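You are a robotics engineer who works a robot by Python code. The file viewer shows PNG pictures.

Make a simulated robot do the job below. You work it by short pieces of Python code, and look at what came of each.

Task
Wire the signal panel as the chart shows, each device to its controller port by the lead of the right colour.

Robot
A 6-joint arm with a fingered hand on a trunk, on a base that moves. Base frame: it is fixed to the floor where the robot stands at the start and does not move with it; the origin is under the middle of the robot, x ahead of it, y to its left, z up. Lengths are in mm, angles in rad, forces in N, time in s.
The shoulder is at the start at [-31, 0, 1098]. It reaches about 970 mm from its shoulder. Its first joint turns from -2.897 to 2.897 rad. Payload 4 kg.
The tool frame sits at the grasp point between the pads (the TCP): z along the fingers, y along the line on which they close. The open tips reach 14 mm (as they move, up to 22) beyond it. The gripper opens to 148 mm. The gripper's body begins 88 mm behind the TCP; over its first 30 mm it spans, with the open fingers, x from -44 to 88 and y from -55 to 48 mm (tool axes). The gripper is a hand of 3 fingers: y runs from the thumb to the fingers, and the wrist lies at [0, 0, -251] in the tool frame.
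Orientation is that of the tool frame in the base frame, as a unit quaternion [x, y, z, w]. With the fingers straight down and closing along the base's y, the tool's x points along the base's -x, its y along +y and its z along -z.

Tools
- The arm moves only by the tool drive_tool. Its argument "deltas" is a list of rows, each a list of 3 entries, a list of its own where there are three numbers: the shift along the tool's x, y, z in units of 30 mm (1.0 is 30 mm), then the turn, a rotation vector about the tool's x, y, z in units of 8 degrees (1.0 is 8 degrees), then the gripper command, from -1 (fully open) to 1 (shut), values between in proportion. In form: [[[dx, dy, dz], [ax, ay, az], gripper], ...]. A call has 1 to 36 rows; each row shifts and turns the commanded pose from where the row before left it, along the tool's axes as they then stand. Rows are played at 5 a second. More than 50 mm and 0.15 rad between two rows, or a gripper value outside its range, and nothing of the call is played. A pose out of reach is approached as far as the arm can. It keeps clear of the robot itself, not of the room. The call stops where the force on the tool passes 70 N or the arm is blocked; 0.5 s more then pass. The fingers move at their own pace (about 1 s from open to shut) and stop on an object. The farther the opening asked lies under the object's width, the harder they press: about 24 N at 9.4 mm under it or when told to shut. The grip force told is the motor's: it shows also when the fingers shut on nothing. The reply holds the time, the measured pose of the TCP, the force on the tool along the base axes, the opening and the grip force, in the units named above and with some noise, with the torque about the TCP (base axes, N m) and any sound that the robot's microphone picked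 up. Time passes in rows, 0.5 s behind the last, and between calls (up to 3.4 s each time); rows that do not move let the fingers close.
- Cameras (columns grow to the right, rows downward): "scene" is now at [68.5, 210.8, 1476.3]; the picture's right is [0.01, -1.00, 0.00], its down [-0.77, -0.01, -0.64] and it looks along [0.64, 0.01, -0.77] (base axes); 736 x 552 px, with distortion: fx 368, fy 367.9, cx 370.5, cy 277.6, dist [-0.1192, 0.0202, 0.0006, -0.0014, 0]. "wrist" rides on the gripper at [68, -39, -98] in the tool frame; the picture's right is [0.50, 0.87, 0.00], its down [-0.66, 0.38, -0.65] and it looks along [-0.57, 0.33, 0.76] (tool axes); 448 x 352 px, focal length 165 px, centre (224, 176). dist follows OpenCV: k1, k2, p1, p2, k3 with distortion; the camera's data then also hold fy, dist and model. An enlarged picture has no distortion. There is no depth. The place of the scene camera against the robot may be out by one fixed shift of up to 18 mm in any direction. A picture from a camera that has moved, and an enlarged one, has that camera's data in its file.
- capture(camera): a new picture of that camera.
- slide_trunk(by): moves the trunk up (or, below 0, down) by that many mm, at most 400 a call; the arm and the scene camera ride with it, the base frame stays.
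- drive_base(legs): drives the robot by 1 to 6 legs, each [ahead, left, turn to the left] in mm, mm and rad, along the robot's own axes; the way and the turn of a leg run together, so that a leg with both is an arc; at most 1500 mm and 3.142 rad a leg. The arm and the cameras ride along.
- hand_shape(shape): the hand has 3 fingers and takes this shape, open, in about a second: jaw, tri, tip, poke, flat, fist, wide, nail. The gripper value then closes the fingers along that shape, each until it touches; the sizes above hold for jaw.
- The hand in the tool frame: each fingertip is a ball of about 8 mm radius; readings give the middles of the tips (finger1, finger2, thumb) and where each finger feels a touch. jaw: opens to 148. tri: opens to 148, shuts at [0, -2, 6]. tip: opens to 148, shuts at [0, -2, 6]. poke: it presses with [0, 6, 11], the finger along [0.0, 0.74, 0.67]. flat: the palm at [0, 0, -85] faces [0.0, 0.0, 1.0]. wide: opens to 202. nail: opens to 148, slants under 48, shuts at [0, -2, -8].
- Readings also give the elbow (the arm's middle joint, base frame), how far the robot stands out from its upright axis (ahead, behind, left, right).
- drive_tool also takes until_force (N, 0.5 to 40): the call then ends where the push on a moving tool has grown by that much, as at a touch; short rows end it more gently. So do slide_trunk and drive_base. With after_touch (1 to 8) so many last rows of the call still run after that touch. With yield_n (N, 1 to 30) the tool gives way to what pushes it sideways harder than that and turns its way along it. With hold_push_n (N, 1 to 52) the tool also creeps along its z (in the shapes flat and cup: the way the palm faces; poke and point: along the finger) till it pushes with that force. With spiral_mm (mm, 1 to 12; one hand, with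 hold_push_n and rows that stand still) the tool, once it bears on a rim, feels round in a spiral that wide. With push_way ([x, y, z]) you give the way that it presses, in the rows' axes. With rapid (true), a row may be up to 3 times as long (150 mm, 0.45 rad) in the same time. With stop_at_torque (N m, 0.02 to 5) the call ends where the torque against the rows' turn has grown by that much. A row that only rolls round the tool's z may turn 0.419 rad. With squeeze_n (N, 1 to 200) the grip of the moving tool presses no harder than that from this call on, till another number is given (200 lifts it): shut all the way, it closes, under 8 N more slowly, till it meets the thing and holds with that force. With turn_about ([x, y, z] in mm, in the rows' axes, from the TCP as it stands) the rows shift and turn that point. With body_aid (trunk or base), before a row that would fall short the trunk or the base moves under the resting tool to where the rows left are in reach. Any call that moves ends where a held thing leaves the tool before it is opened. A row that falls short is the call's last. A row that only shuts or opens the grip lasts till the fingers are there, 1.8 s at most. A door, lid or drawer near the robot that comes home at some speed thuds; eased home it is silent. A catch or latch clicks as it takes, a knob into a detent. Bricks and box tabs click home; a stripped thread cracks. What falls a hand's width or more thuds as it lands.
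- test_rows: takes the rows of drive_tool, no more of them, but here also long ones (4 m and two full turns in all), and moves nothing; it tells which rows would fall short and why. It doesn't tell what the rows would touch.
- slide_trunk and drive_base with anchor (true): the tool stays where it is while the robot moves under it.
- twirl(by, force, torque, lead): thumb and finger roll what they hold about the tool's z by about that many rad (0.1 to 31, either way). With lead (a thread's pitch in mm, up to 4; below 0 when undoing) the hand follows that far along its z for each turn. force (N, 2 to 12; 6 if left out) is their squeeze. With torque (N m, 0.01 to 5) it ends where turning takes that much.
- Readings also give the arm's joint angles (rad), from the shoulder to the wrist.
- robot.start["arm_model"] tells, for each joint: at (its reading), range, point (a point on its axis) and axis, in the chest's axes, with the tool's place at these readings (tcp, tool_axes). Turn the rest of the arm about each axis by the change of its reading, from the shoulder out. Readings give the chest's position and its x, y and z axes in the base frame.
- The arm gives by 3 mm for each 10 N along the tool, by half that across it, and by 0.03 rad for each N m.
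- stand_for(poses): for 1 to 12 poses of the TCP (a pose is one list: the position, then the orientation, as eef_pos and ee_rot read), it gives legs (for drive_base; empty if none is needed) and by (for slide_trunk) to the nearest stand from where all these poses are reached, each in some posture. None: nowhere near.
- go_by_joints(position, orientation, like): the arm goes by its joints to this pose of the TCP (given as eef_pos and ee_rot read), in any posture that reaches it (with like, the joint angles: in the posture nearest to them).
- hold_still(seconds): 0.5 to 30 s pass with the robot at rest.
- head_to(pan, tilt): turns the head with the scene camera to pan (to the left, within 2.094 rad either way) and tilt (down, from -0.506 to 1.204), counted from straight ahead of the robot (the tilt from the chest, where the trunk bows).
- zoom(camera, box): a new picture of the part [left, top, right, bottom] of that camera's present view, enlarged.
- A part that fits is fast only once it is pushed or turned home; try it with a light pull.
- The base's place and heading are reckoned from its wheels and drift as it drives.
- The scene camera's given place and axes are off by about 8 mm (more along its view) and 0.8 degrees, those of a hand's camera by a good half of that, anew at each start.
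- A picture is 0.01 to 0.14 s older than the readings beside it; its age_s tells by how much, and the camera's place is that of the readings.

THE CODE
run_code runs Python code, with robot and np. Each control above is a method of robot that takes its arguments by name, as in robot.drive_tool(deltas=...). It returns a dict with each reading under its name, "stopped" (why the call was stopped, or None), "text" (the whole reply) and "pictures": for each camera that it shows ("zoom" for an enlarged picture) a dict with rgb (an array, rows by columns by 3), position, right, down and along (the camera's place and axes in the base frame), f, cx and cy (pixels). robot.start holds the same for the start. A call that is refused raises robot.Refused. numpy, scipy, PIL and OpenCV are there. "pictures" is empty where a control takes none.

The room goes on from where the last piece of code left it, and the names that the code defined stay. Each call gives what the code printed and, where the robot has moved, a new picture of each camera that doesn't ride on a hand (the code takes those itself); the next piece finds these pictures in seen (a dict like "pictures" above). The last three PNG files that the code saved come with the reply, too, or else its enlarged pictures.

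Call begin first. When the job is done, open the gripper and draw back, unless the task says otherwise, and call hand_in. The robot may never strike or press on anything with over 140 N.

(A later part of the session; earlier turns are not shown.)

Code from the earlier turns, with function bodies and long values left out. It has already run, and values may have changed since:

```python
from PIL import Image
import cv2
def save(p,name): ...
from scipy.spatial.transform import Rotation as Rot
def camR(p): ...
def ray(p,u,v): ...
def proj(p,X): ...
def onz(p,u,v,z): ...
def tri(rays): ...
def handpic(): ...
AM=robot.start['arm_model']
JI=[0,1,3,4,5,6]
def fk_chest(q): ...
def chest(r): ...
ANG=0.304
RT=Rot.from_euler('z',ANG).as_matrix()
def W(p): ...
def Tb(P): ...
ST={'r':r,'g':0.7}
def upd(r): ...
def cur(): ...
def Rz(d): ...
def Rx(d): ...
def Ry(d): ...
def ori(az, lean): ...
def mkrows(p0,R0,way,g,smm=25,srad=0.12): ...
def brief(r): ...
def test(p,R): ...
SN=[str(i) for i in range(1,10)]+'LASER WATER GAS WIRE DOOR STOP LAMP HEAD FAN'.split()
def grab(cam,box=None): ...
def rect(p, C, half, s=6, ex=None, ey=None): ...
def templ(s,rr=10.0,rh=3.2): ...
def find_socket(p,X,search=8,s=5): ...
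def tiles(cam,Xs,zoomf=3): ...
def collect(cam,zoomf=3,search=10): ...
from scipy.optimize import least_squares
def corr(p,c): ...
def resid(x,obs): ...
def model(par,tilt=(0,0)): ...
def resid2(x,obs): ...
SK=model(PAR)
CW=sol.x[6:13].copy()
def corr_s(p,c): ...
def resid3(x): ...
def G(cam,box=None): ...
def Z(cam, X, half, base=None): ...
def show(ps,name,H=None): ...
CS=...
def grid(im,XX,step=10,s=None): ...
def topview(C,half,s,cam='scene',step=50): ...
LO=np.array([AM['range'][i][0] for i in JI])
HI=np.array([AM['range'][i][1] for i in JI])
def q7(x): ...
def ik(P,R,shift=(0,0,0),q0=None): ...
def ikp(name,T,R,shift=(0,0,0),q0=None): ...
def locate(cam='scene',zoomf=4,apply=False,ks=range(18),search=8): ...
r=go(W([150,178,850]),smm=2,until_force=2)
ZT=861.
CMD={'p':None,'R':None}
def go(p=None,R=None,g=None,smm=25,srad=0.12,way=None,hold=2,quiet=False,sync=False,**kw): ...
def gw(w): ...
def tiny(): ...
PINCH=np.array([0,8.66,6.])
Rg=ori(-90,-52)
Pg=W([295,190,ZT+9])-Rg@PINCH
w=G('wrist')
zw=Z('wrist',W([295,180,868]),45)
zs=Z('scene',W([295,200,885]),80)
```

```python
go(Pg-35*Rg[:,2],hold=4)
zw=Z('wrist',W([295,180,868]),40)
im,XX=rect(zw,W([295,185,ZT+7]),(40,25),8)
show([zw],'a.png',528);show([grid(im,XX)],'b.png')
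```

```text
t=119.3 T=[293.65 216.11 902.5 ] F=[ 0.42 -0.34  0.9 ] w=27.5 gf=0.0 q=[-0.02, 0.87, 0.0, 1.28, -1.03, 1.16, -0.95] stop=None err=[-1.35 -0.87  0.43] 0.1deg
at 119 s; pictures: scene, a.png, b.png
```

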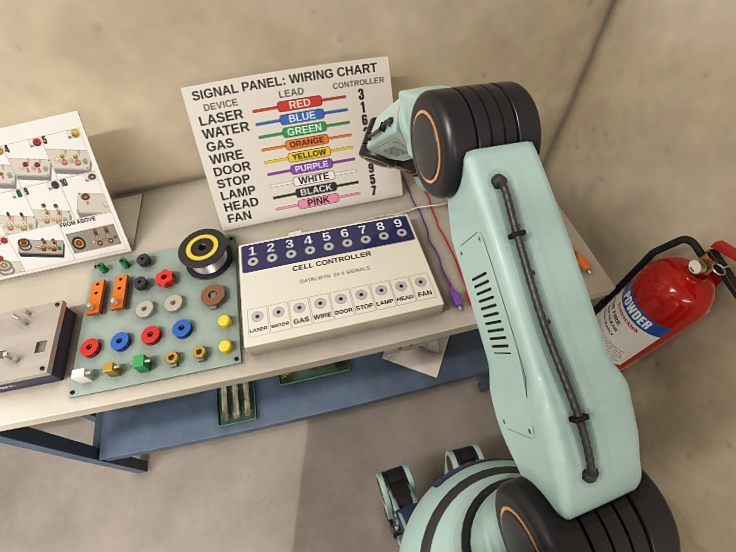

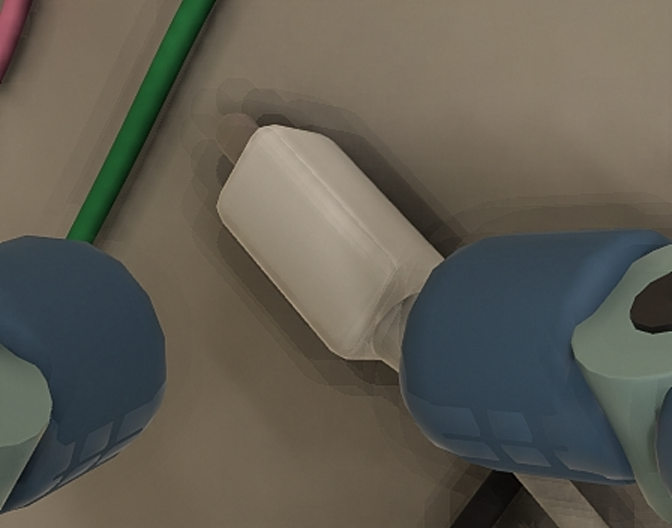

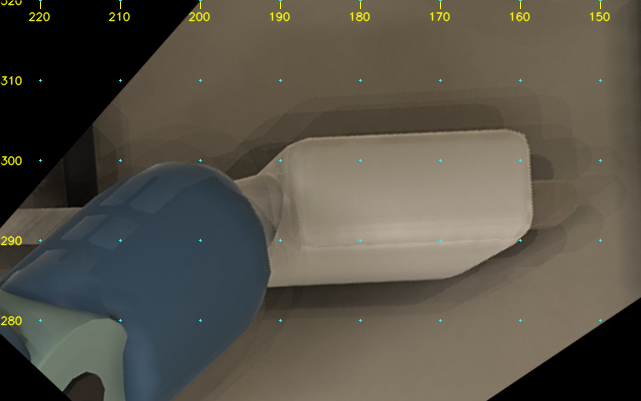

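```python
from scipy.spatial import ConvexHull
from scipy.ndimage import map_coordinates, gaussian_filter
DIM=dict(w=14.,L=29.5,r=2.3,pin=10.5,pr=2.7)
_sph=np.array([[np.cos(a)*np.cos(b),np.sin(a)*np.cos(b),np.sin(b)] for a in np.linspace(0,np.pi/2,5) for b in np.linspace(0,np.pi/2,5)])
# plug frame: origin at the body's centre, z toward the pin
def body_pts(D=None):
    D=D or DIM;h=np.array([D['w']/2,D['w']/2,D['L']/2])-D['r']
    return np.vstack([(h+_sph*D['r'])*np.array([a,b,c]) for a in(-1,1) for b in(-1,1) for c in(-1,1)])
_circ=np.array([[np.cos(a),np.sin(a),0] for a in np.linspace(0,2*np.pi,16,endpoint=False)])
def pin_pts():
    D=DIM;z0=D['L']/2;z1=z0+D['pin']-D['pr']
    return np.vstack([_circ*D['pr']+[0,0,z0]]+[_circ*D['pr']*np.cos(b)+[0,0,z1+D['pr']*np.sin(b)] for b in np.linspace(0,np.pi/2,4)])
def cone_pts(): return np.vstack([_circ*4.8+[0,0,-DIM['L']/2],_circ*2.9+[0,0,-DIM['L']/2-9.5]])
def hull(p,X):
    uv=proj(p,X);h=ConvexHull(uv);return uv[h.vertices],h.vertices
def sil(p,c,R,D=None,n=90):
    B=body_pts(D);uv,idx=hull(p,c+B@R.T);L=B[idx]
    d=np.roll(uv,-1,0)-uv;ln=np.linalg.norm(d,axis=1);cs=np.r_[0,np.cumsum(ln)]
    s=(np.arange(n)+.5)/n*cs[-1];i=np.searchsorted(cs,s)-1;f=((s-cs[i])/ln[i])[:,None]
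    Lp=L[i]*(1-f)+np.roll(L,-1,0)[i]*f;nr=np.c_[d[i,1],-d[i,0]]/ln[i,None]
    return Lp,nr
def overlay(p,c,R,k=1.5,extra=None):
    im=cv2.resize(np.asarray(p['rgb']),None,fx=k,fy=k,interpolation=cv2.INTER_CUBIC)
    for P,col in((body_pts(),(0,255,255)),(pin_pts(),(255,0,255)),(cone_pts(),(0,255,255))):
        uv,_=hull(p,c+P@R.T);cv2.polylines(im,[np.int32((uv*k-0.5)*16)],True,col,1,cv2.LINE_AA,4)
    if extra is not None:
        for uv in proj(p,extra): cv2.drawMarker(im,(int(uv[0]*k),int(uv[1]*k)),(255,255,0),cv2.MARKER_CROSS,9,1)
    return im
def finger_mask(p,uv,cz):
    # True where a finger is in front of depth cz
    tips=np.array(p['tips']);out=np.zeros(len(uv),bool);Rc=camR(p)
    for t in tips:
        rad=np.r_[t[:2]/np.linalg.norm(t[:2]),0]
        k1=t+rad*14+[0,0,-17];k2=k1+rad*15+[0,0,-27];b=rad*38+[0,0,-85]
        pts=np.vstack([np.linspace(t,k1,8),np.linspace(k1,k2,8),np.linspace(k2,b,10)])@p['Rt'].T+p['tcp']
        dz=((pts-p['position'])@Rc)[:,2];q=proj(p,pts)
        for a,d in zip(q,dz):
            if 5<d<cz+3: out|=np.linalg.norm(uv-a,axis=1)<10.0*p['f']/d
    return out
_grab0=grab
def grab(cam,box=None):
    p=_grab0(cam,box);p['tips']=ST['r']['fingertips'];return p
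def fit_plug(ps,pose,x0,prior=None,ranges=(4,2.5,1.5,0.8,0.6),verbose=True):
    x=np.array(x0,float);xs=np.array(x0,float)
    ims=[gaussian_filter(np.sqrt(np.asarray(p['rgb'],float)+6),(0.9,0.9,0)) for p in ps]
    for rg in ranges:
        c,R=pose(x);data=[]
        for p,im in zip(ps,ims):
            Lp,nr=sil(p,c,R);uv=proj(p,c+Lp@R.T);dz=((c-p['position'])@camR(p))[2];sc=p['f']/dz
            ts=np.arange(-rg*sc-1,rg*sc+1.01,0.5);Q=uv[:,None]+ts[None,:,None]*nr[:,None]-0.5
            V=np.stack([map_coordinates(im[...,k],[Q[...,1],Q[...,0]],order=1,mode='nearest') for k in range(3)],-1)
            dV=V[:,4:]-V[:,:-4];ch=dV-dV.mean(-1,keepdims=True)
            g=np.abs(dV.mean(-1))+2.5*np.linalg.norm(ch,axis=-1);tt=ts[2:-2]
            g=g*np.exp(-0.5*(tt/(1.2*rg*sc))**2);j=g.argmax(1);gm=g.max(1)
            h,w_=im.shape[:2];ok=(gm>0.15)&(uv[:,0]>3)&(uv[:,0]<w_-3)&(uv[:,1]>3)&(uv[:,1]<h-3)
            if 'tips' in p: ok&=~finger_mask(p,uv,dz)
            data.append((p,Lp[ok],nr[ok],(uv+tt[j,None]*nr)[ok],sc))
        def res(x):
            c,R=pose(x);o=[(((proj(p,c+L@R.T)-m)*n).sum(1))/sc for p,L,n,m,sc in data if len(L)]
            if prior is not None: o.append(np.repeat((x-xs)/np.array(prior)*0.1,4))
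            return np.concatenate(o)
        x=least_squares(res,x,loss='cauchy',f_scale=max(0.15,rg/6)).x
    e=res(x);n=sum(len(d[1]) for d in data)
    if verbose: print('fit',x,'pts',[len(d[1]) for d in data],'inl %.2f'%np.mean(np.abs(e[:n])<0.3),'med %.2f'%np.median(np.abs(e[:n])))
    return x
def lying(x):
    # x: u,v, azimuth of the pin (deg), [dz]; plug's -y is up
    a=np.radians(x[2]);zc=RT@np.array([np.cos(a),np.sin(a),0]);y=np.array([0,0,-1.])
    return W([x[0],x[1],ZT+7+(x[3] if len(x)>3 else 0)]),np.c_[np.cross(y,zc),y,zc]
zw['tips']=ST['r']['fingertips']
xw=fit_plug([zw],lying,[297,180,-88])
xw4=fit_plug([zw],lying,[297,180,-88,0])
show([overlay(zw,*lying(xw)),overlay(zw,*lying(xw4))],'a.png')
```

```text
fit [293.45 178.29 -86.2 ] pts [75] inl 0.69 med 0.20
fit [295.48 175.16 -87.63  -3.69] pts [77] inl 0.97 med 0.05
at 119 s; pictures: a.png
```

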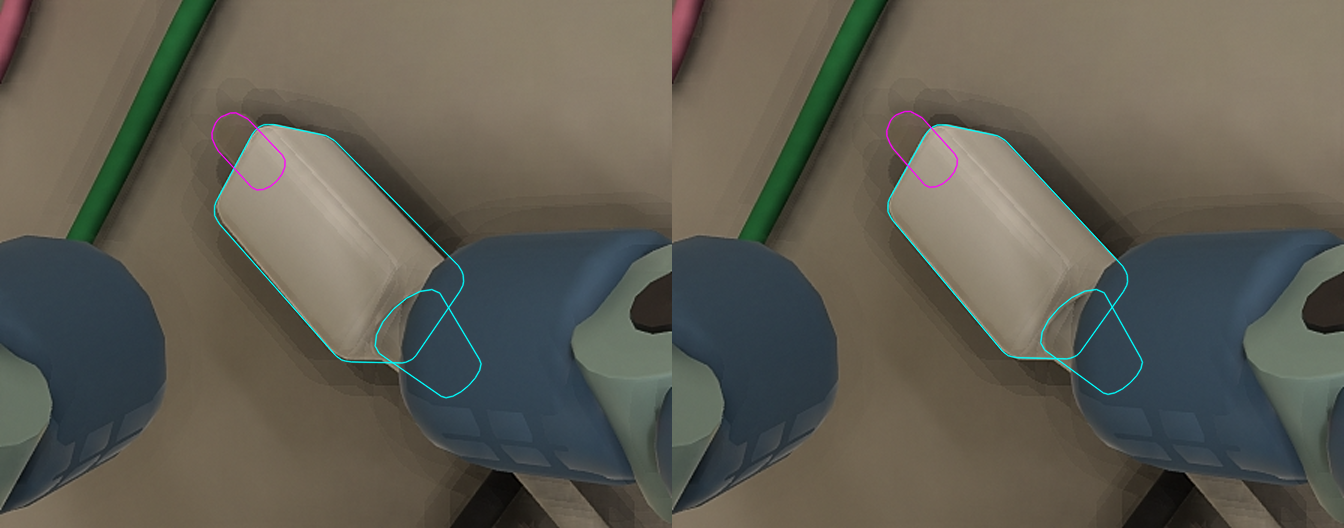

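```python
zw1=zw
go(W([265,190,935]),g=gw(110),hold=5)
zw2=Z('wrist',W([295,178,868]),35)
go(W([260,140,930]),ori(-60,-30),hold=5)
zw3=Z('wrist',W([295,178,868]),35)
for z_ in (zw1,zw2,zw3):
    for dz in (0,-1.5,-3.5):
        xx=fit_plug([z_],lambda x:lying(list(x)+[dz]),[295,177,-88],verbose=False);print(dz,xx)
    xx=fit_plug([z_],lying,list(xx)+[-3])
show([overlay(z_,*lying(xw4)) for z_ in (zw2,zw3)],'a.png')
```

```text
t=121.0 T=[262.27 189.9  935.7 ] F=[0.25 0.45 0.3 ] w=106.3 gf=0.0 q=[0.02, 0.74, 0.0, 1.44, -1.06, 1.11, -0.93] stop=None err=[-2.73 -0.1   0.7 ] 0.1deg 
t=123.3 T=[259.37 139.56 931.4 ] F=[ 0.53  0.67 -0.9 ] w=106.3 gf=0.0 q=[0.29, 0.56, 0.0, 1.63, -0.66, 0.52, -1.84] stop=None err=[-0.63 -0.44  1.4 ] 0.4deg 
0 [293.45 178.26 -86.09]
-1.5 [294.31 176.96 -86.69]
-3.5 [295.38 175.32 -87.6 ]
fit [295.48 175.16 -87.65  -3.7 ] pts [77] inl 0.97 med 0.05
0 [292.67 179.1  -85.63]
-1.5 [293.74 178.4  -87.6 ]
-3.5 [294.76 177.47 -87.59]
fit [295.67 176.72 -87.73  -5.04] pts [90] inl 0.87 med 0.05
0 [289.97 176.96 -89.87]
-1.5 [291.08 177.57 -87.17]
-3.5 [292.07 178.24 -86.94]
fit [294.24 180.16 -87.17  -7.54] pts [90] inl 0.86 med 0.04
at 123 s; pictures: scene, a.png
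```

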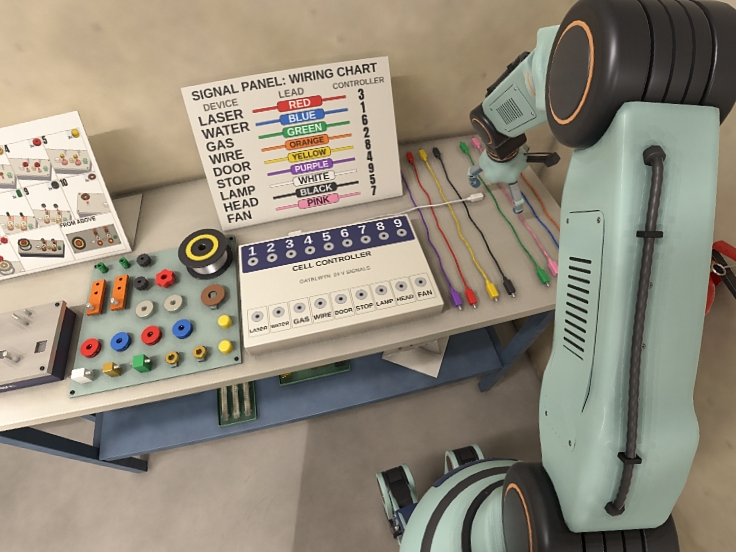

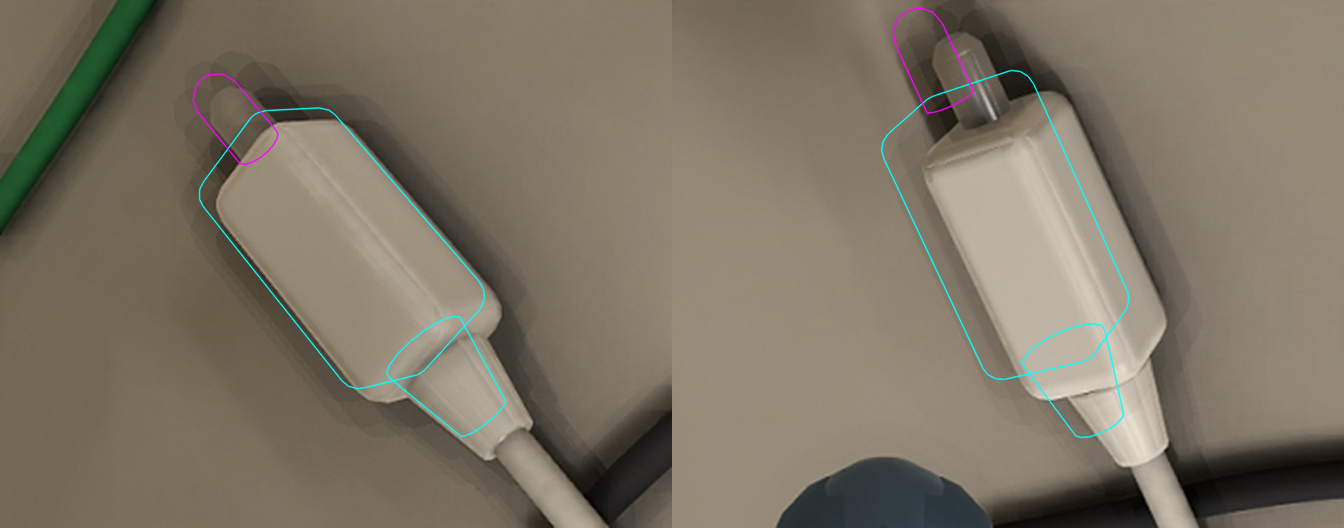

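```python
DIM.update(w=13.7,L=28.9,r=2.25,pin=10.0)
def grasp_pose(x,beta=38,s=8.0,h=9.0,yaw=0):
    c,Rp=lying(x[:3]);R=ori(x[2]+yaw,-(90-beta))
    P=c-Rp[:,2]*s;P[2]=ZT+h
    return P-R@PINCH,R
xw=np.array([294.3,177,-87.5])
Pg,Rg=grasp_pose(xw)
go(Pg-35*Rg[:,2]+[0,0,20],Rg,g=gw(25))
go(Pg-35*Rg[:,2],hold=4)
zw=Z('wrist',lying(xw)[0],35)
xw=fit_plug([zw],lying,list(xw)+[-1])
Pg,Rg=grasp_pose(xw)
go(Pg+[0,0,4],smm=8,until_force=3,hold=3)
r=go(Pg+[0,0,-6],smm=1.5,until_force=2,hold=0);print(r['fingertips'],r.get('touch'))
zw=Z('wrist',lying(xw)[0],40)
x2=fit_plug([zw],lying,xw)
show([G('wrist'),overlay(zw,*lying(x2))],'a.png')
p,R=cur();print('tips',[Tb(p+R@np.array(t)) for t in r['fingertips']])
```

```text
t=125.4 T=[293.03 212.11 924.3 ] F=[-0.71  0.75  0.9 ] w=22.4 gf=0.1 q=[-0.01, 0.81, 0.0, 1.33, -1.06, 1.13, -0.97] stop=None err=[0.26 0.17 2.23] 0.1deg 
t=126.5 T=[292.24 212.25 902.6 ] F=[ 0.13 -0.25 -0.4 ] w=25.1 gf=0.1 q=[-0.01, 0.85, 0.0, 1.33, -1.07, 1.11, -0.94] stop=None err=[-0.54  0.31  0.53] 0.1deg 
fit [292.27 176.33 -87.62  -2.01] pts [66] inl 1.00 med 0.04
t=128.6 T=[291.07 183.8  884.6 ] F=[0.21 0.67 0.3 ] w=25.1 gf=0.0 q=[0.03, 0.88, 0.0, 1.32, -1.1, 1.07, -0.93] stop=None err=[-0.9   0.08  0.08] 0.1deg 
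t=130.3 T=[291.61 183.53 879.9 ] F=[-0.23  0.28  0.9 ] w=25.1 gf=0.1 q=[0.04, 0.89, 0.0, 1.32, -1.1, 1.07, -0.93] stop=stopped in row 6: the force on the tool changed by as much as was asked; the commanded pose now lies on the row's line, as far along as the t err=[-0.36 -0.2   5.38] 0.1deg 
[[16.9, 9.8, 6.2], [-17.2, 10.2, 5.7], [-0.1, -20.5, 6.3]] [[20.0, 16.5, 10.6], [-20.5, 17.0, 11.1], None]
fit [293.17 177.06 -87.47  -0.32] pts [63] inl 0.87 med 0.07
tips [array([274.65, 183.93, 868.39]), array([308.69, 186.06, 868.32]), array([292.51, 165.97, 892.18])]
at 130 s; pictures: scene, a.png
```

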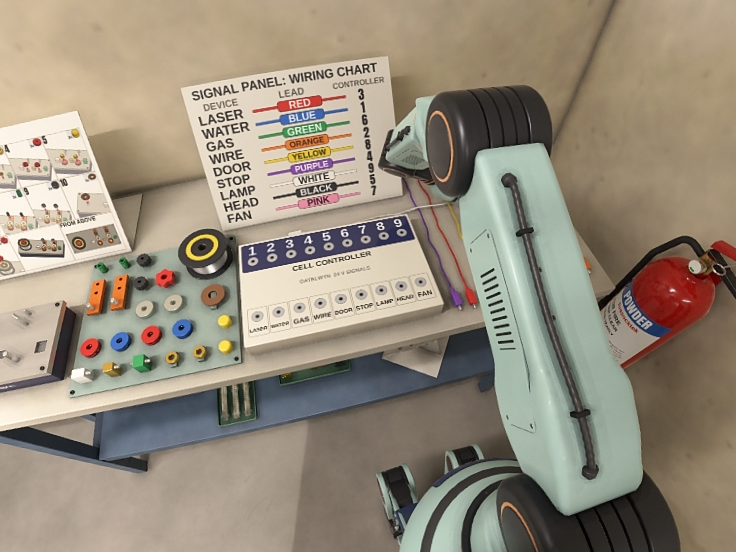

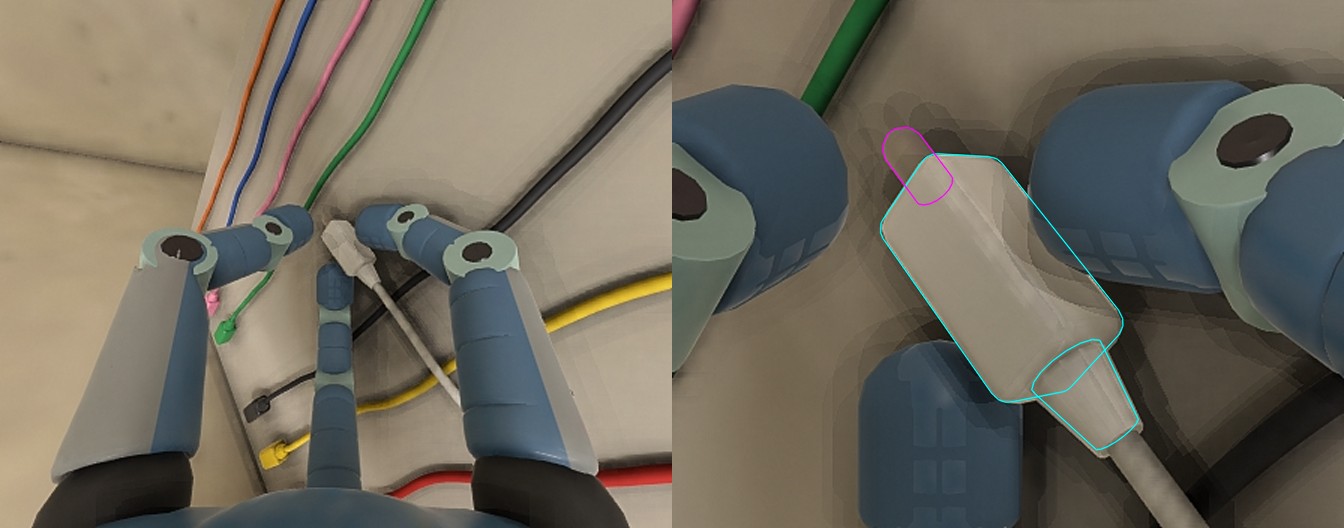

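```python
def inhand(x):
    # x: centre in tool frame (3), pitch about tool x, yaw, roll (deg)
    p,R=HP
    Rp=Rx(x[3])@Ry(x[4])@Rz(x[5])
    return p+R@np.array(x[:3]),R@Rp
def to_hand(c,Rp):
    p,R=cur();return np.r_[R.T@(c-p),Rot.from_matrix(R.T@Rp).as_euler('XYZ',degrees=True)]
def look_hand(xh,half=35,prior=(4,4,4,15,15,15),ranges=(4,3,2,1.5,0.8,0.6)):
    global HP
    HP=cur();z=Z('wrist',inhand(xh)[0],half)
    x=fit_plug([z],inhand,xh,prior=prior,ranges=ranges);return x,z
xh=to_hand(*lying(x2));print(xh)
r=go(g=1.0,hold=6,squeeze_n=10);print(r['fingertips'],r.get('touch'))
xh1,z1=look_hand(xh);o1=overlay(z1,*inhand(xh1))
r=go(CMD['p']+[0,0,25],smm=5,hold=3);print(r['fingertips'],r.get('touch'))
xh2,z2=look_hand(xh1);o2=overlay(z2,*inhand(xh2))
show([o1,o2],'a.png')
```

```text
[-1.3   5.61 12.66 37.98 -0.01  0.12]
t=133.1 T=[291.61 183.53 879.8 ] F=[-0.02 -0.73  0.2 ] w=9.2 gf=9.7 q=[0.04, 0.89, 0.0, 1.32, -1.1, 1.07, -0.93] stop=None err=[ 0.   0.  -0.1] 0.0deg 
[[12.3, 6.4, 4.8], [-13.7, 6.1, 5.3], [-0.1, -4.6, 3.3]] [[6.7, 5.2, 5.4], [-6.9, 6.1, 4.6], [-0.6, 0.5, 6.5]]
fit [-5.64  1.33 12.59 46.81  7.08 -1.34] pts [25] inl 0.64 med 0.17
t=134.8 T=[291.97 184.67 904.6 ] F=[0.22 0.04 0.9 ] w=8.3 gf=10.5 q=[0.03, 0.84, 0.0, 1.33, -1.09, 1.08, -0.96] stop=None err=[ 0.36  1.14 -0.3 ] 0.0deg 
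[[12.3, 6.4, 4.8], [-13.7, 6.1, 5.3], [-0.1, -4.6, 3.3]] [[7.3, 5.9, 4.8], [-7.6, 6.4, 5.2], [-0.9, -0.1, 7.0]]
fit [ 2.03 -3.79  1.28 62.86 27.07 21.87] pts [49] inl 0.57 med 0.24
at 135 s; pictures: scene, a.png
```

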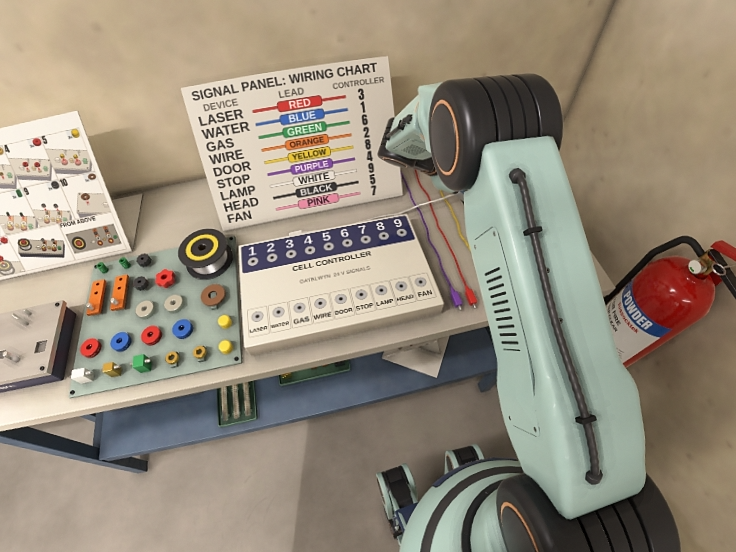

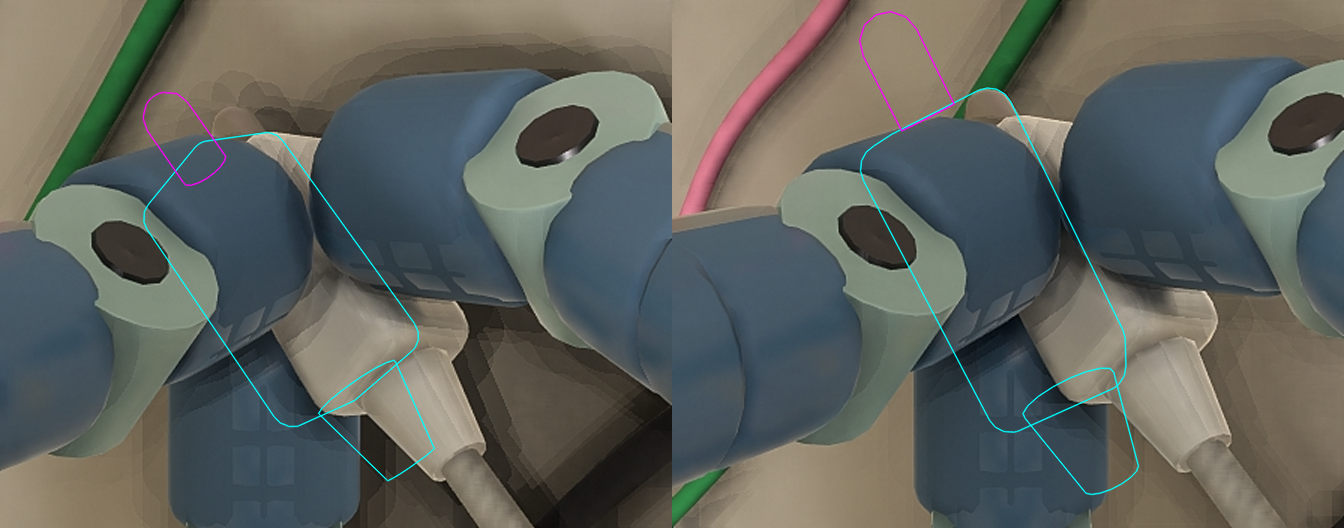

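```python
go(g=1.0,hold=3,squeeze_n=16)
go(W([260,230,1000]),ori(-88,-30),smm=15,srad=0.08)
r=go(W([200,380,1130]),ori(-88,20),smm=15,srad=0.08);print(r['fingertips'],r.get('touch'))
upd(robot.head_to(pan=-0.15,tilt=0.8))
show([G('wrist')],'a.png')
```

```text
t=135.8 T=[292.06 184.64 904.5 ] F=[ 0.18  0.57 -0.9 ] w=8.5 gf=15.8 q=[0.03, 0.84, 0.0, 1.33, -1.09, 1.08, -0.96] stop=None err=[ 0.45  1.12 -0.4 ] 0.0deg 
t=138.1 T=[259.27 230.46 999.4 ] F=[ 0.6  -0.08 -0.1 ] w=7.6 gf=15.4 q=[0.08, 0.54, 0.0, 1.41, -0.59, 1.05, -1.38] stop=None err=[-0.73  0.46 -0.6 ] 0.1deg 
t=141.4 T=[ 198.44  379.29 1131.  ] F=[ 0.09  0.29 -0.8 ] w=7.8 gf=16.3 q=[0.22, 0.3, 0.0, 1.38, 0.38, 1.42, -1.9] stop=None err=[-1.56 -0.71  1.  ] 0.3deg 
[[12.3, 6.3, 3.7], [-11.7, 5.5, 4.4], [0.2, -4.4, 4.5]] [[6.9, 5.2, 4.0], [-7.2, 5.6, 4.5], [-0.6, 1.2, 7.3]]
at 143 s; pictures: scene, a.png
```

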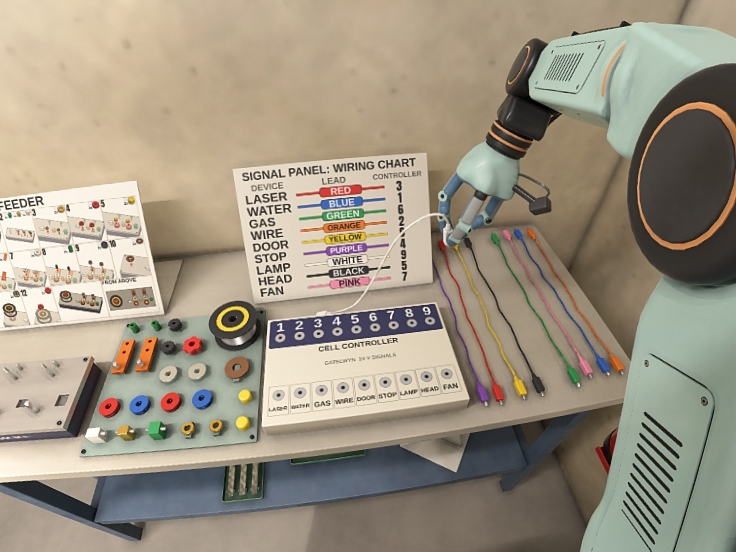

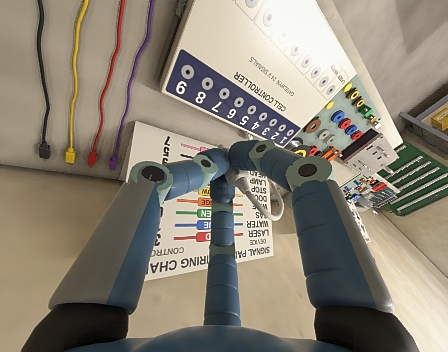

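```python
ikp('up',[130,440,1300],ori(-110,38))
go(W([170,440,1230]),ori(-100,38),smm=12,srad=0.06)
r=go(W([100,450,1320]),ori(-110,38),smm=12,srad=0.06,hold=5);print(r['fingertips'],r.get('touch'))
upd(robot.head_to(pan=-0.25,tilt=0.75));upd(robot.hold_still(seconds=0.5))
p,R=cur();zs=Z('scene',p,50);zw=Z('wrist',p+R@np.array([0,5,8]),35)
show([zs,zw],'a.png')
```

```text
up [ 0.31 -0.05  1.5   0.71  1.52 -1.54] err 0 margin 0.48
t=145.4 T=[ 169.3   440.42 1231.4 ] F=[-0.36  0.85  0.3 ] w=7.8 gf=16.2 q=[0.27, 0.12, 0.0, 1.46, 0.7, 1.5, -1.75] stop=None err=[-0.7   0.42  1.4 ] 0.3deg 
t=148.6 T=[  99.48  450.06 1320.2 ] F=[-0.35 -0.1  -1.1 ] w=7.8 gf=16.1 q=[0.3, -0.14, 0.0, 1.54, 0.71, 1.56, -1.52] stop=None err=[-0.52  0.06  0.2 ] 0.2deg 
[[12.3, 6.3, 3.7], [-11.7, 5.5, 4.4], [0.2, -4.4, 4.5]] [[6.8, 6.2, 4.6], [-6.7, 6.2, 3.9], [-0.1, 0.3, 7.4]]
at 151 s; pictures: scene, a.png
```

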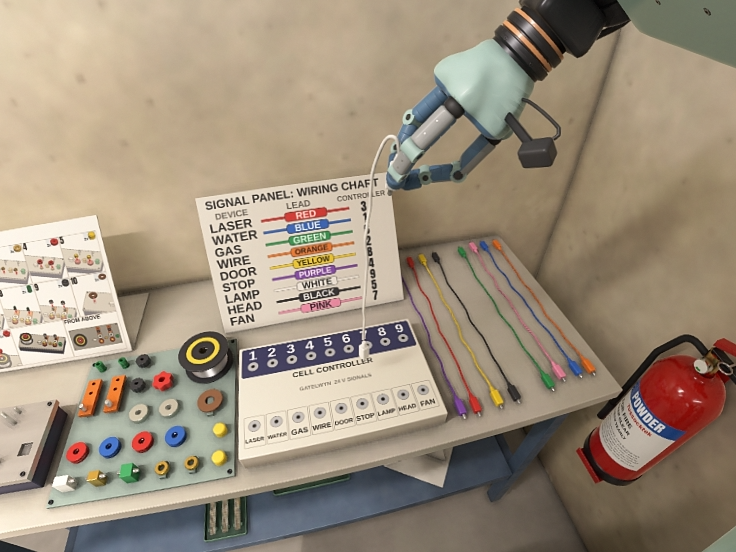

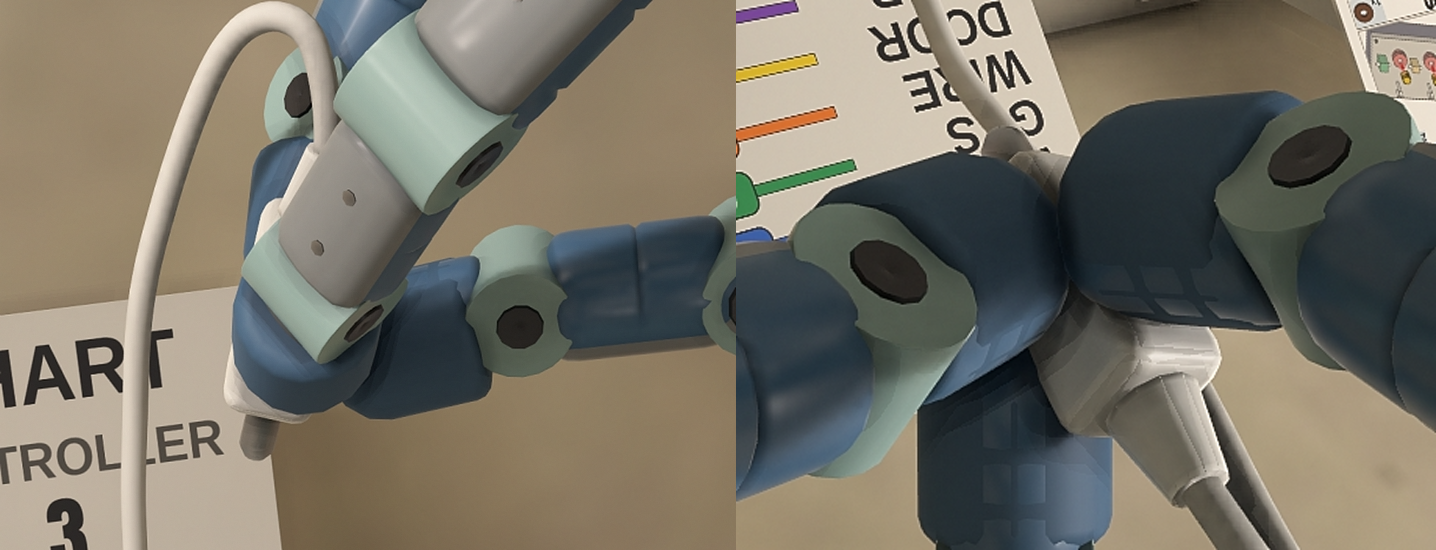

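```python
ikp('view',[40,450,1320],ori(-40,35))
r=go(W([40,450,1320]),ori(-40,35),smm=8,srad=0.06,hold=8)
p,R=cur();zs=Z('scene',p+R@np.array([0,5,8]),40);zw=Z('wrist',p+R@np.array([0,5,8]),35)
HP=cur()
xh=np.array([0,6,11,30,0,0.])
show([overlay(zs,*inhand(xh),k=1),overlay(zw,*inhand(xh))],'a.png')
```

```text
view [ 0.11  0.13  1.16  0.42  2.18 -2.4 ] err 0 margin -0.17
t=157.8 T=[  59.76  451.72 1317.6 ] F=[-0.04  0.22 -0.1 ] w=8.8 gf=16.0 q=[0.21, 0.07, 0.0, 1.27, 0.56, 2.01, -2.11] stop=None err=[19.76  1.72 -2.4 ] 22.9deg
at 158 s; pictures: scene, a.png
```

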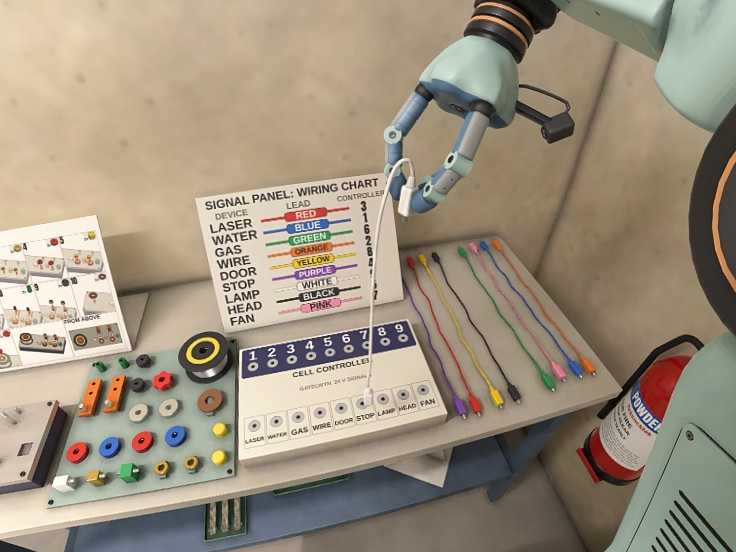

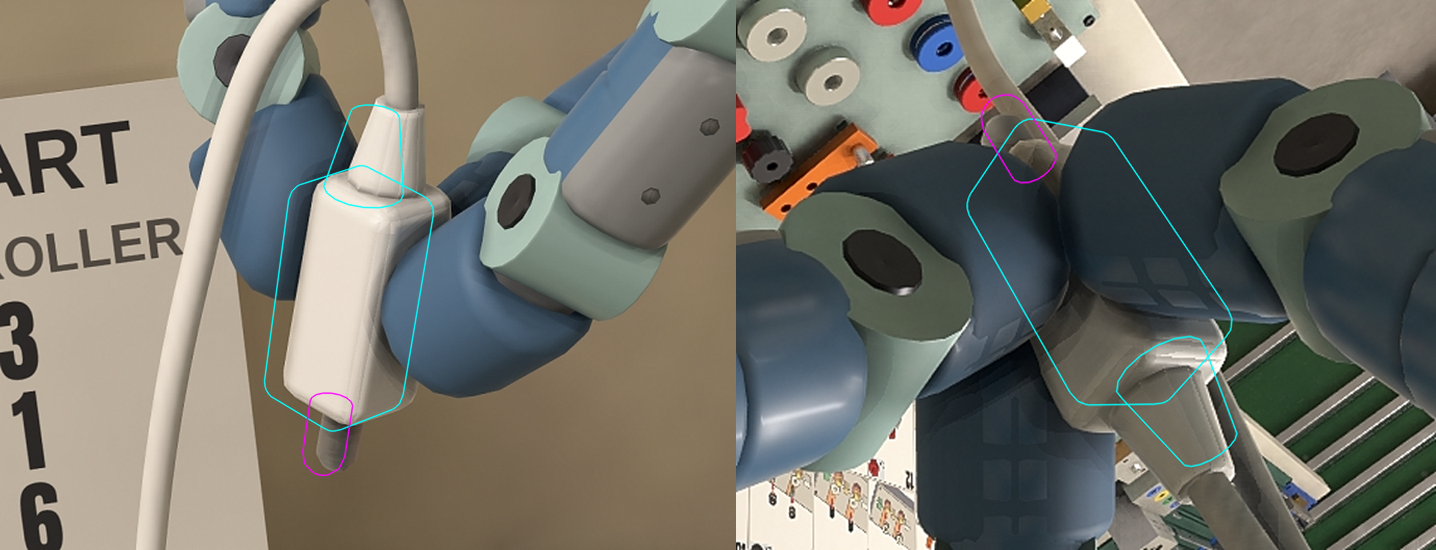

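```python
def finger_balls(p):
    out=[]
    for t in np.array(p['tips']):
        rr=np.linalg.norm(t[:2]);rad=np.r_[t[:2]/rr,0]
        k1=t+rad*15+[0,0,-14];k2=rad*max(47,rr+25)+[0,0,-38];b=rad*38+[0,0,-85]
        out.append(np.vstack([np.linspace(t,k1,8),np.linspace(k1,k2,8),np.linspace(k2,b,10)]))
    return np.vstack(out)@p['Rt'].T+p['tcp']
def occluded(p,X,rad=9.3):
    B=finger_balls(p)-p['position'];D=X-p['position'];L=np.linalg.norm(D,axis=1);D=D/L[:,None]
    t=D@B.T;d2=(B**2).sum(1)[None]-t**2
    return ((d2<rad**2)&(t-np.sqrt(np.maximum(rad**2-d2,0))<L[:,None]+1)&(t>0)).any(1)
def sil_all(p,c,R,parts):
    Ls=[];Ns=[];hs=[]
    P={'b':(body_pts(),100),'c':(cone_pts(),40),'p':(pin_pts(),30)}
    H={k:hull(p,c+P[k][0]@R.T) for k in 'bcp'}
    camz=((p['position']-c)@R)[2]
    for k in parts:
        B,n=P[k];uv,idx=H[k];L=B[idx]
        d=np.roll(uv,-1,0)-uv;ln=np.linalg.norm(d,axis=1);cs=np.r_[0,np.cumsum(ln)]
        s=(np.arange(n)+.5)/n*cs[-1];i=np.searchsorted(cs,s)-1;f=((s-cs[i])/ln[i])[:,None]
        Lp=L[i]*(1-f)+np.roll(L,-1,0)[i]*f;nr=np.c_[d[i,1],-d[i,0]]/ln[i,None]
        q=proj(p,c+Lp@R.T);ok=np.ones(n,bool)
        for k2 in 'bcp':
            if k2!=k: ok&=np.array([cv2.pointPolygonTest(H[k2][0].astype(np.float32),(float(a),float(b)),True)<-1 for a,b in q])
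        if k=='c': ok&=~((Lp[:,2]<-DIM['L']/2-9.3)&(np.abs(nr@(proj(p,c-R[:,2]*24)[0]-proj(p,c-R[:,2]*23)[0]))>0.5*np.linalg.norm(proj(p,c-R[:,2]*24)[0]-proj(p,c-R[:,2]*23)[0])))
        Ls.append(Lp[ok]);Ns.append(nr[ok])
    return np.vstack(Ls),np.vstack(Ns)
def shifted(p,s):
    q=dict(p);q['position']=p['position']+s[0]*np.array(p['right'])+s[1]*np.array(p['down']);return q
def fit_plug(ps,pose,x0,prior=None,ranges=(4,2.5,1.5,0.8,0.6),verbose=True,parts='bc',soff=None,keys=None):
    # soff: None, or the start value of a 2D offset of the scene camera, fitted along
    nx=len(x0);x=np.r_[x0,soff if soff is not None else []].astype(float);xs=x.copy()
    cam=lambda p,x: shifted(p,x[nx:]) if soff is not None and p['cam']=='scene' else p
    ims=[gaussian_filter(np.sqrt(np.asarray(p['rgb'],float)+6),(0.9,0.9,0)) for p in ps]
    for rg in ranges:
        c,R=pose(x[:nx]);data=[]
        for p0,im in zip(ps,ims):
            p=cam(p0,x)
            Lp,nr=sil_all(p,c,R,parts);X=c+Lp@R.T;uv=proj(p,X);dz=((c-p['position'])@camR(p))[2];sc=p['f']/dz
            ts=np.arange(-rg*sc-1,rg*sc+1.01,0.5);Q=uv[:,None]+ts[None,:,None]*nr[:,None]-0.5
            V=np.stack([map_coordinates(im[...,k],[Q[...,1],Q[...,0]],order=1,mode='nearest') for k in range(3)],-1)
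            dV=V[:,4:]-V[:,:-4];ch=dV-dV.mean(-1,keepdims=True)
            g=np.abs(dV.mean(-1))+2.5*np.linalg.norm(ch,axis=-1);tt=ts[2:-2]
            g=np.sqrt(g)*np.exp(-0.5*(tt/(1.2*rg*sc))**2);j=g.argmax(1);gm=g.max(1)
            h,w_=im.shape[:2];ok=(gm>0.4)&(uv[:,0]>3)&(uv[:,0]<w_-3)&(uv[:,1]>3)&(uv[:,1]<h-3)
            ok&=~occluded(p,X)
            data.append((p0,Lp[ok],nr[ok],(uv+tt[j,None]*nr)[ok],sc))
        def res(x):
            c,R=pose(x[:nx]);o=[(((proj(cam(p,x),c+L@R.T)-m)*n).sum(1))/sc for p,L,n,m,sc in data if len(L)]
            if prior is not None: o.append(np.repeat((x-xs)[:nx]/np.array(prior)*0.1,4))
            if soff is not None: o.append(np.repeat((x-xs)[nx:]/2*0.1,4))
            return np.concatenate(o)
        x=least_squares(res,x,loss='cauchy',f_scale=max(0.15,rg/6)).x
    e=res(x);n=sum(len(d[1]) for d in data);FIT['inl']=float(np.mean(np.abs(e[:n])<0.3));FIT['n']=n;FIT['soff']=x[nx:]
    if verbose: print('fit',x,'pts',[len(d[1]) for d in data],'inl %.2f'%FIT['inl'],'med %.2f'%np.median(np.abs(e[:n])))
    return x[:nx]
FIT={}
p,R=HP
T1,e1=tri([ray(zs,334,455),ray(zw,171,87)]);T2,e2=tri([ray(zs,401,106),ray(zw,301,306)])
t1=R.T@(T1-p);t2=R.T@(T2-p);d=(t1-t2)/np.linalg.norm(t1-t2);print(t1,e1,t2,e2,np.linalg.norm(t1-t2),d,np.degrees(np.arctan2(-d[1],d[2])))
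x0=np.r_[(t1+t2)/2+d*1,np.degrees(np.arctan2(-d[1],d[2])),np.degrees(np.arcsin(d[0])),0]
xh=fit_plug([zs,zw],inhand,x0,prior=(2,2,2,10,10,10),ranges=(2,1.5,1,0.8,0.6),soff=[0,0],parts='bcp')
show([overlay(shifted(zs,FIT['soff']),*inhand(xh),k=1),overlay(zw,*inhand(xh))],'a.png')
```

```text
[-0.06 -5.12 28.7 ] [1.3, 1.3] [  0.62  16.61 -13.  ] [1.4, 1.4] 47.03589324874897 [-0.01 -0.46  0.89] 27.53079286817687
fit [  3.2    3.6    3.64  26.38   1.3  -14.1    4.64  -3.97] pts [89, 56] inl 0.83 med 0.07
at 158 s; pictures: a.png
```

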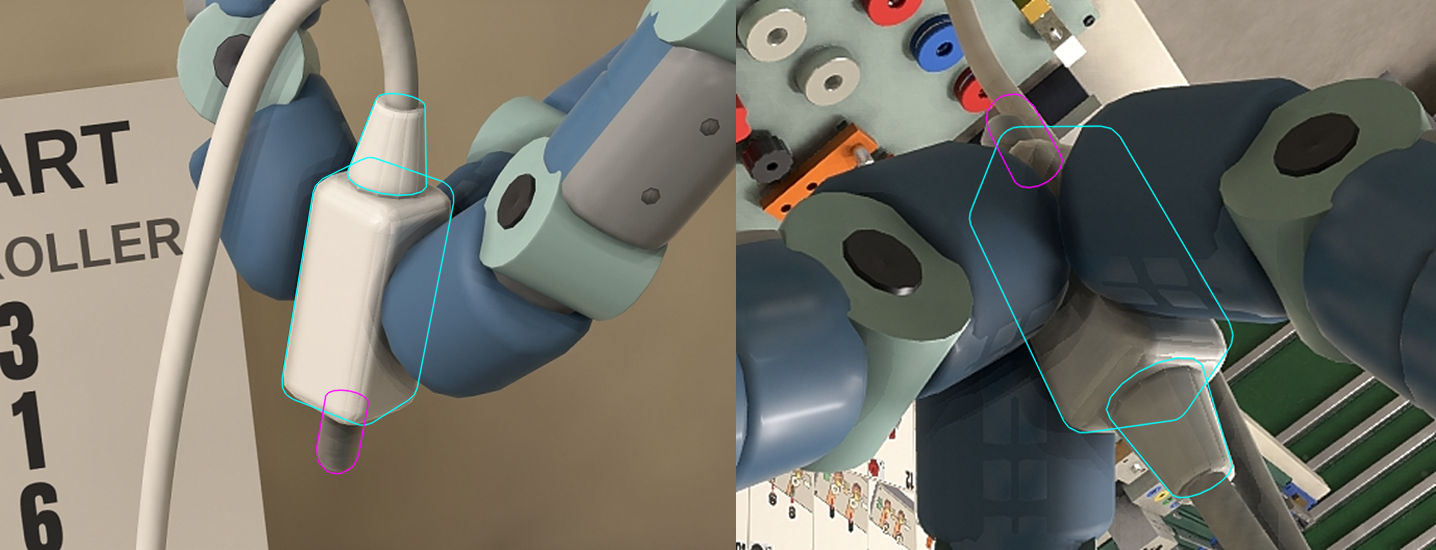

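```python
def pathcheck(way,n=8):
    p0,R0=cur();x=None;worst=(9,None)
    for p1,R1 in way:
        rv=Rot.from_matrix(R0.T@R1).as_rotvec()
        m=int(max(2,np.linalg.norm(p1-p0)/25,np.linalg.norm(rv)/0.1))
        for f in np.arange(1,m+1)/m:
            x,e,mg=ik(p0+(p1-p0)*f,R0@Rot.from_rotvec(rv*f).as_matrix(),q0=x)
            if e>1: mg=-e/100
            if mg<worst[0]: worst=(mg,x.copy())
        p0,R0=p1,R1
    return worst
_go=go
def go(p=None,R=None,way=None,force=False,**kw):
    if p is not None or R is not None or way is not None:
        p0,R0=cur()
        wy=way or [(p0 if p is None else np.array(p,float),R0 if R is None else R)]
        mg,x=pathcheck(wy)
        if mg<0.03 and not force: raise RuntimeError(f'path check failed, margin {mg:.2f} q={x}')
    return _go(p,R,way=way,**kw)
def base_now():
    x,y,h=ST['r']['robot x, y, heading'];return Tb([x,y,0])[:2],h-ANG
def base_to(u,v,h=0.):
    b,hh=base_now();d=Rot.from_euler('z',-hh).as_matrix()@np.array([u-b[0],v-b[1],0])
    legs=[[float(d[0]),float(d[1]),0.]]
    if abs(h-hh)>0.02: legs.append([0,0,float(h-hh)])
    r=upd(robot.drive_base(legs=legs));CMD['p']=None;print('base',base_now(),r['stopped']);return r
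xh=np.array([0,6,8.5,27.,0,0])
go(W([60,450,1310]),ori(-100,27),smm=8,srad=0.06)
base_to(-400,380)
go(W([-70,470,1250]),ori(-100,27),smm=10,srad=0.06,hold=5)
go(W([-60,470,1050]),ori(-100,27),smm=12,srad=0.06)
go(W([75,468,990]),ori(-100,27),smm=10,srad=0.06,hold=4)
upd(robot.head_to(pan=-0.2,tilt=1.1));upd(robot.hold_still(seconds=0.5))
show([G('wrist')],'a.png')
```

```text
t=164.7 T=[  60.35  448.92 1310.8 ] F=[-0.02 -0.41 -0.4 ] w=8.8 gf=16.1 q=[0.21, -0.17, 0.0, 1.52, 0.5, 1.65, -1.57] stop=None err=[ 0.35 -1.08  0.8 ] 0.1deg 
base (array([-402.7 ,  380.39]), 0.0040000000000000036) None
t=169.0 T=[ -68.56  471.65 1248.9 ] F=[-0.21 -0.67  0.  ] w=8.8 gf=16.5 q=[0.09, -0.26, 0.0, 1.79, 0.49, 1.44, -1.55] stop=None err=[ 1.44  1.65 -1.1 ] 0.2deg 
t=173.0 T=[ -58.48  468.38 1051.5 ] F=[-0.5  -0.26  0.4 ] w=8.6 gf=15.8 q=[0.09, -0.08, 0.0, 2.2, 0.62, 0.92, -1.87] stop=None err=[ 1.52 -1.62  1.5 ] 0.2deg 
t=177.0 T=[ 77.09 467.88 989.7 ] F=[-0.04  0.22 -0.2 ] w=8.6 gf=15.7 q=[0.06, 0.32, 0.0, 1.81, 0.63, 0.9, -1.87] stop=None err=[ 2.09 -0.12 -0.3 ] 0.2deg
at 179 s; pictures: scene, a.png
```

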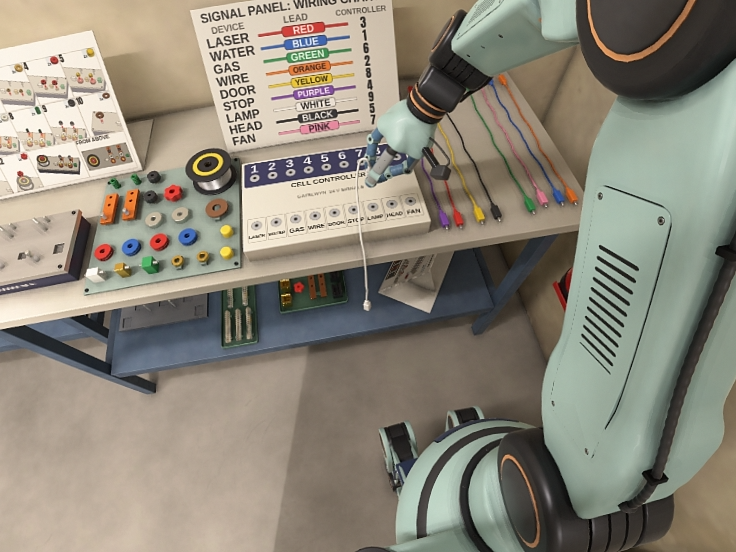

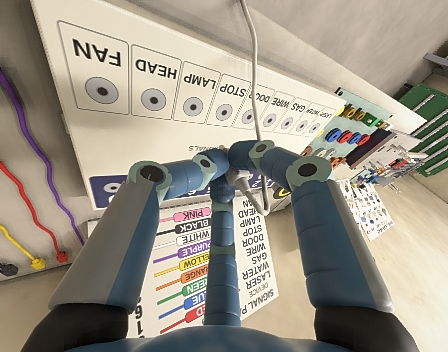

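```python
def wrist_locate(k,near=3,search=7,verbose=True,zoomf=2.5):
    ks=[j for j in range(18) if abs(j%9-k%9)<=near]
    p,ts=tiles('wrist',SK[ks],zoomf);ob=[]
    for t in ts:
        q=corr(t,CW)
        for j in ks:
            if occluded(q,SK[j][None]+np.array([[0,0,0],[5,0,0],[-5,0,0],[0,5,0],[0,-5,0.]])).any(): continue
            f=find_socket(q,SK[j],search)
            if f and f[1]>0.88: ob.append((q,j,f[0]))
    if not ob: print('no sockets seen');return None
    def res(x):
        S=SK[k]+(SK-SK[k])@Rot.from_euler('z',x[3]/1000).as_matrix().T+x[:3];o=[]
        for q,j,uv in ob:
            d=np.linalg.norm(S[j]-q['position']);o+=list((proj(q,S[j])[0]-uv)/q['f']*d*(2 if j==k else 1))
        return np.r_[o,x[2]/3*0.25,x[3]/8*0.25]
    s=least_squares(res,np.zeros(4),loss='soft_l1',f_scale=0.3)
    if verbose: print('sockets',sorted(set(SN[j] for _,j,_ in ob)),'shift',RT.T@s.x[:3],'yaw %.1f mrad rms %.2f'%(s.x[3],np.sqrt(np.mean(s.fun**2))))
    return SK[k]+s.x[:3]
def tip_tool(xh):
    d=(Rx(xh[3])@Ry(xh[4]))[:,2];return np.array(xh[:3])+d*(DIM['L']/2+DIM['pin']),d
def upright(xh,az):
    # tool orientation that points the plug straight down, thumb toward az
    R=ori(az,xh[3]);d=R@tip_tool(xh)[1];t=np.array([0,0,-1.]);ax=np.cross(d,t)
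    return Rot.from_rotvec(ax/max(np.linalg.norm(ax),1e-9)*np.arcsin(np.linalg.norm(ax))).as_matrix()@R
def tip_now(xh):
    p,R=cur();return p+R@tip_tool(xh)[0]
def nudge(d,**kw):
    return go(CMD['p']+np.array(d,float),**kw)
k=SN.index('LAMP')
S=wrist_locate(k)
Ri=upright(xh,-100)
go(S+[0,0,15]-Ri@tip_tool(xh)[0],Ri,smm=10,hold=4)
S=wrist_locate(k)
nudge(S+[0,0,5]-tip_now(xh),smm=4,hold=4);print('tip-S',RT.T@(tip_now(xh)-S))
HP=cur();zs=Z('scene',S+[0,0,15],45);zw=Z('wrist',S+[0,0,10],30)
show([overlay(zs,*inhand(xh),k=1,extra=S),overlay(zw,*inhand(xh),extra=S)],'a.png')
```

```text
sockets ['DOOR', 'FAN', 'HEAD', 'LAMP', 'STOP', 'WIRE'] shift [-0.94 -0.18 -0.29] yaw -2.6 mrad rms 0.08
t=180.8 T=[ 82.21 462.5  947.  ] F=[ 0.04  1.14 -1.1 ] w=8.6 gf=15.7 q=[0.07, 0.41, 0.0, 1.83, 0.68, 0.83, -1.95] stop=None err=[ 2.75 -0.06  0.64] 0.2deg 
sockets ['7', 'FAN', 'HEAD', 'LAMP', 'STOP', 'WIRE'] shift [-2.43 -0.55 -1.26] yaw -3.8 mrad rms 0.24
t=182.5 T=[ 76.26 461.22 934.1 ] F=[ 1.34 -0.42  0.1 ] w=8.6 gf=16.0 q=[0.07, 0.41, 0.0, 1.85, 0.7, 0.8, -1.98] stop=None err=[ 0.97 -1.01 -0.64] 0.2deg 
tip-S [-1.77 -0.95  3.71]
at 183 s; pictures: scene, a.png
```

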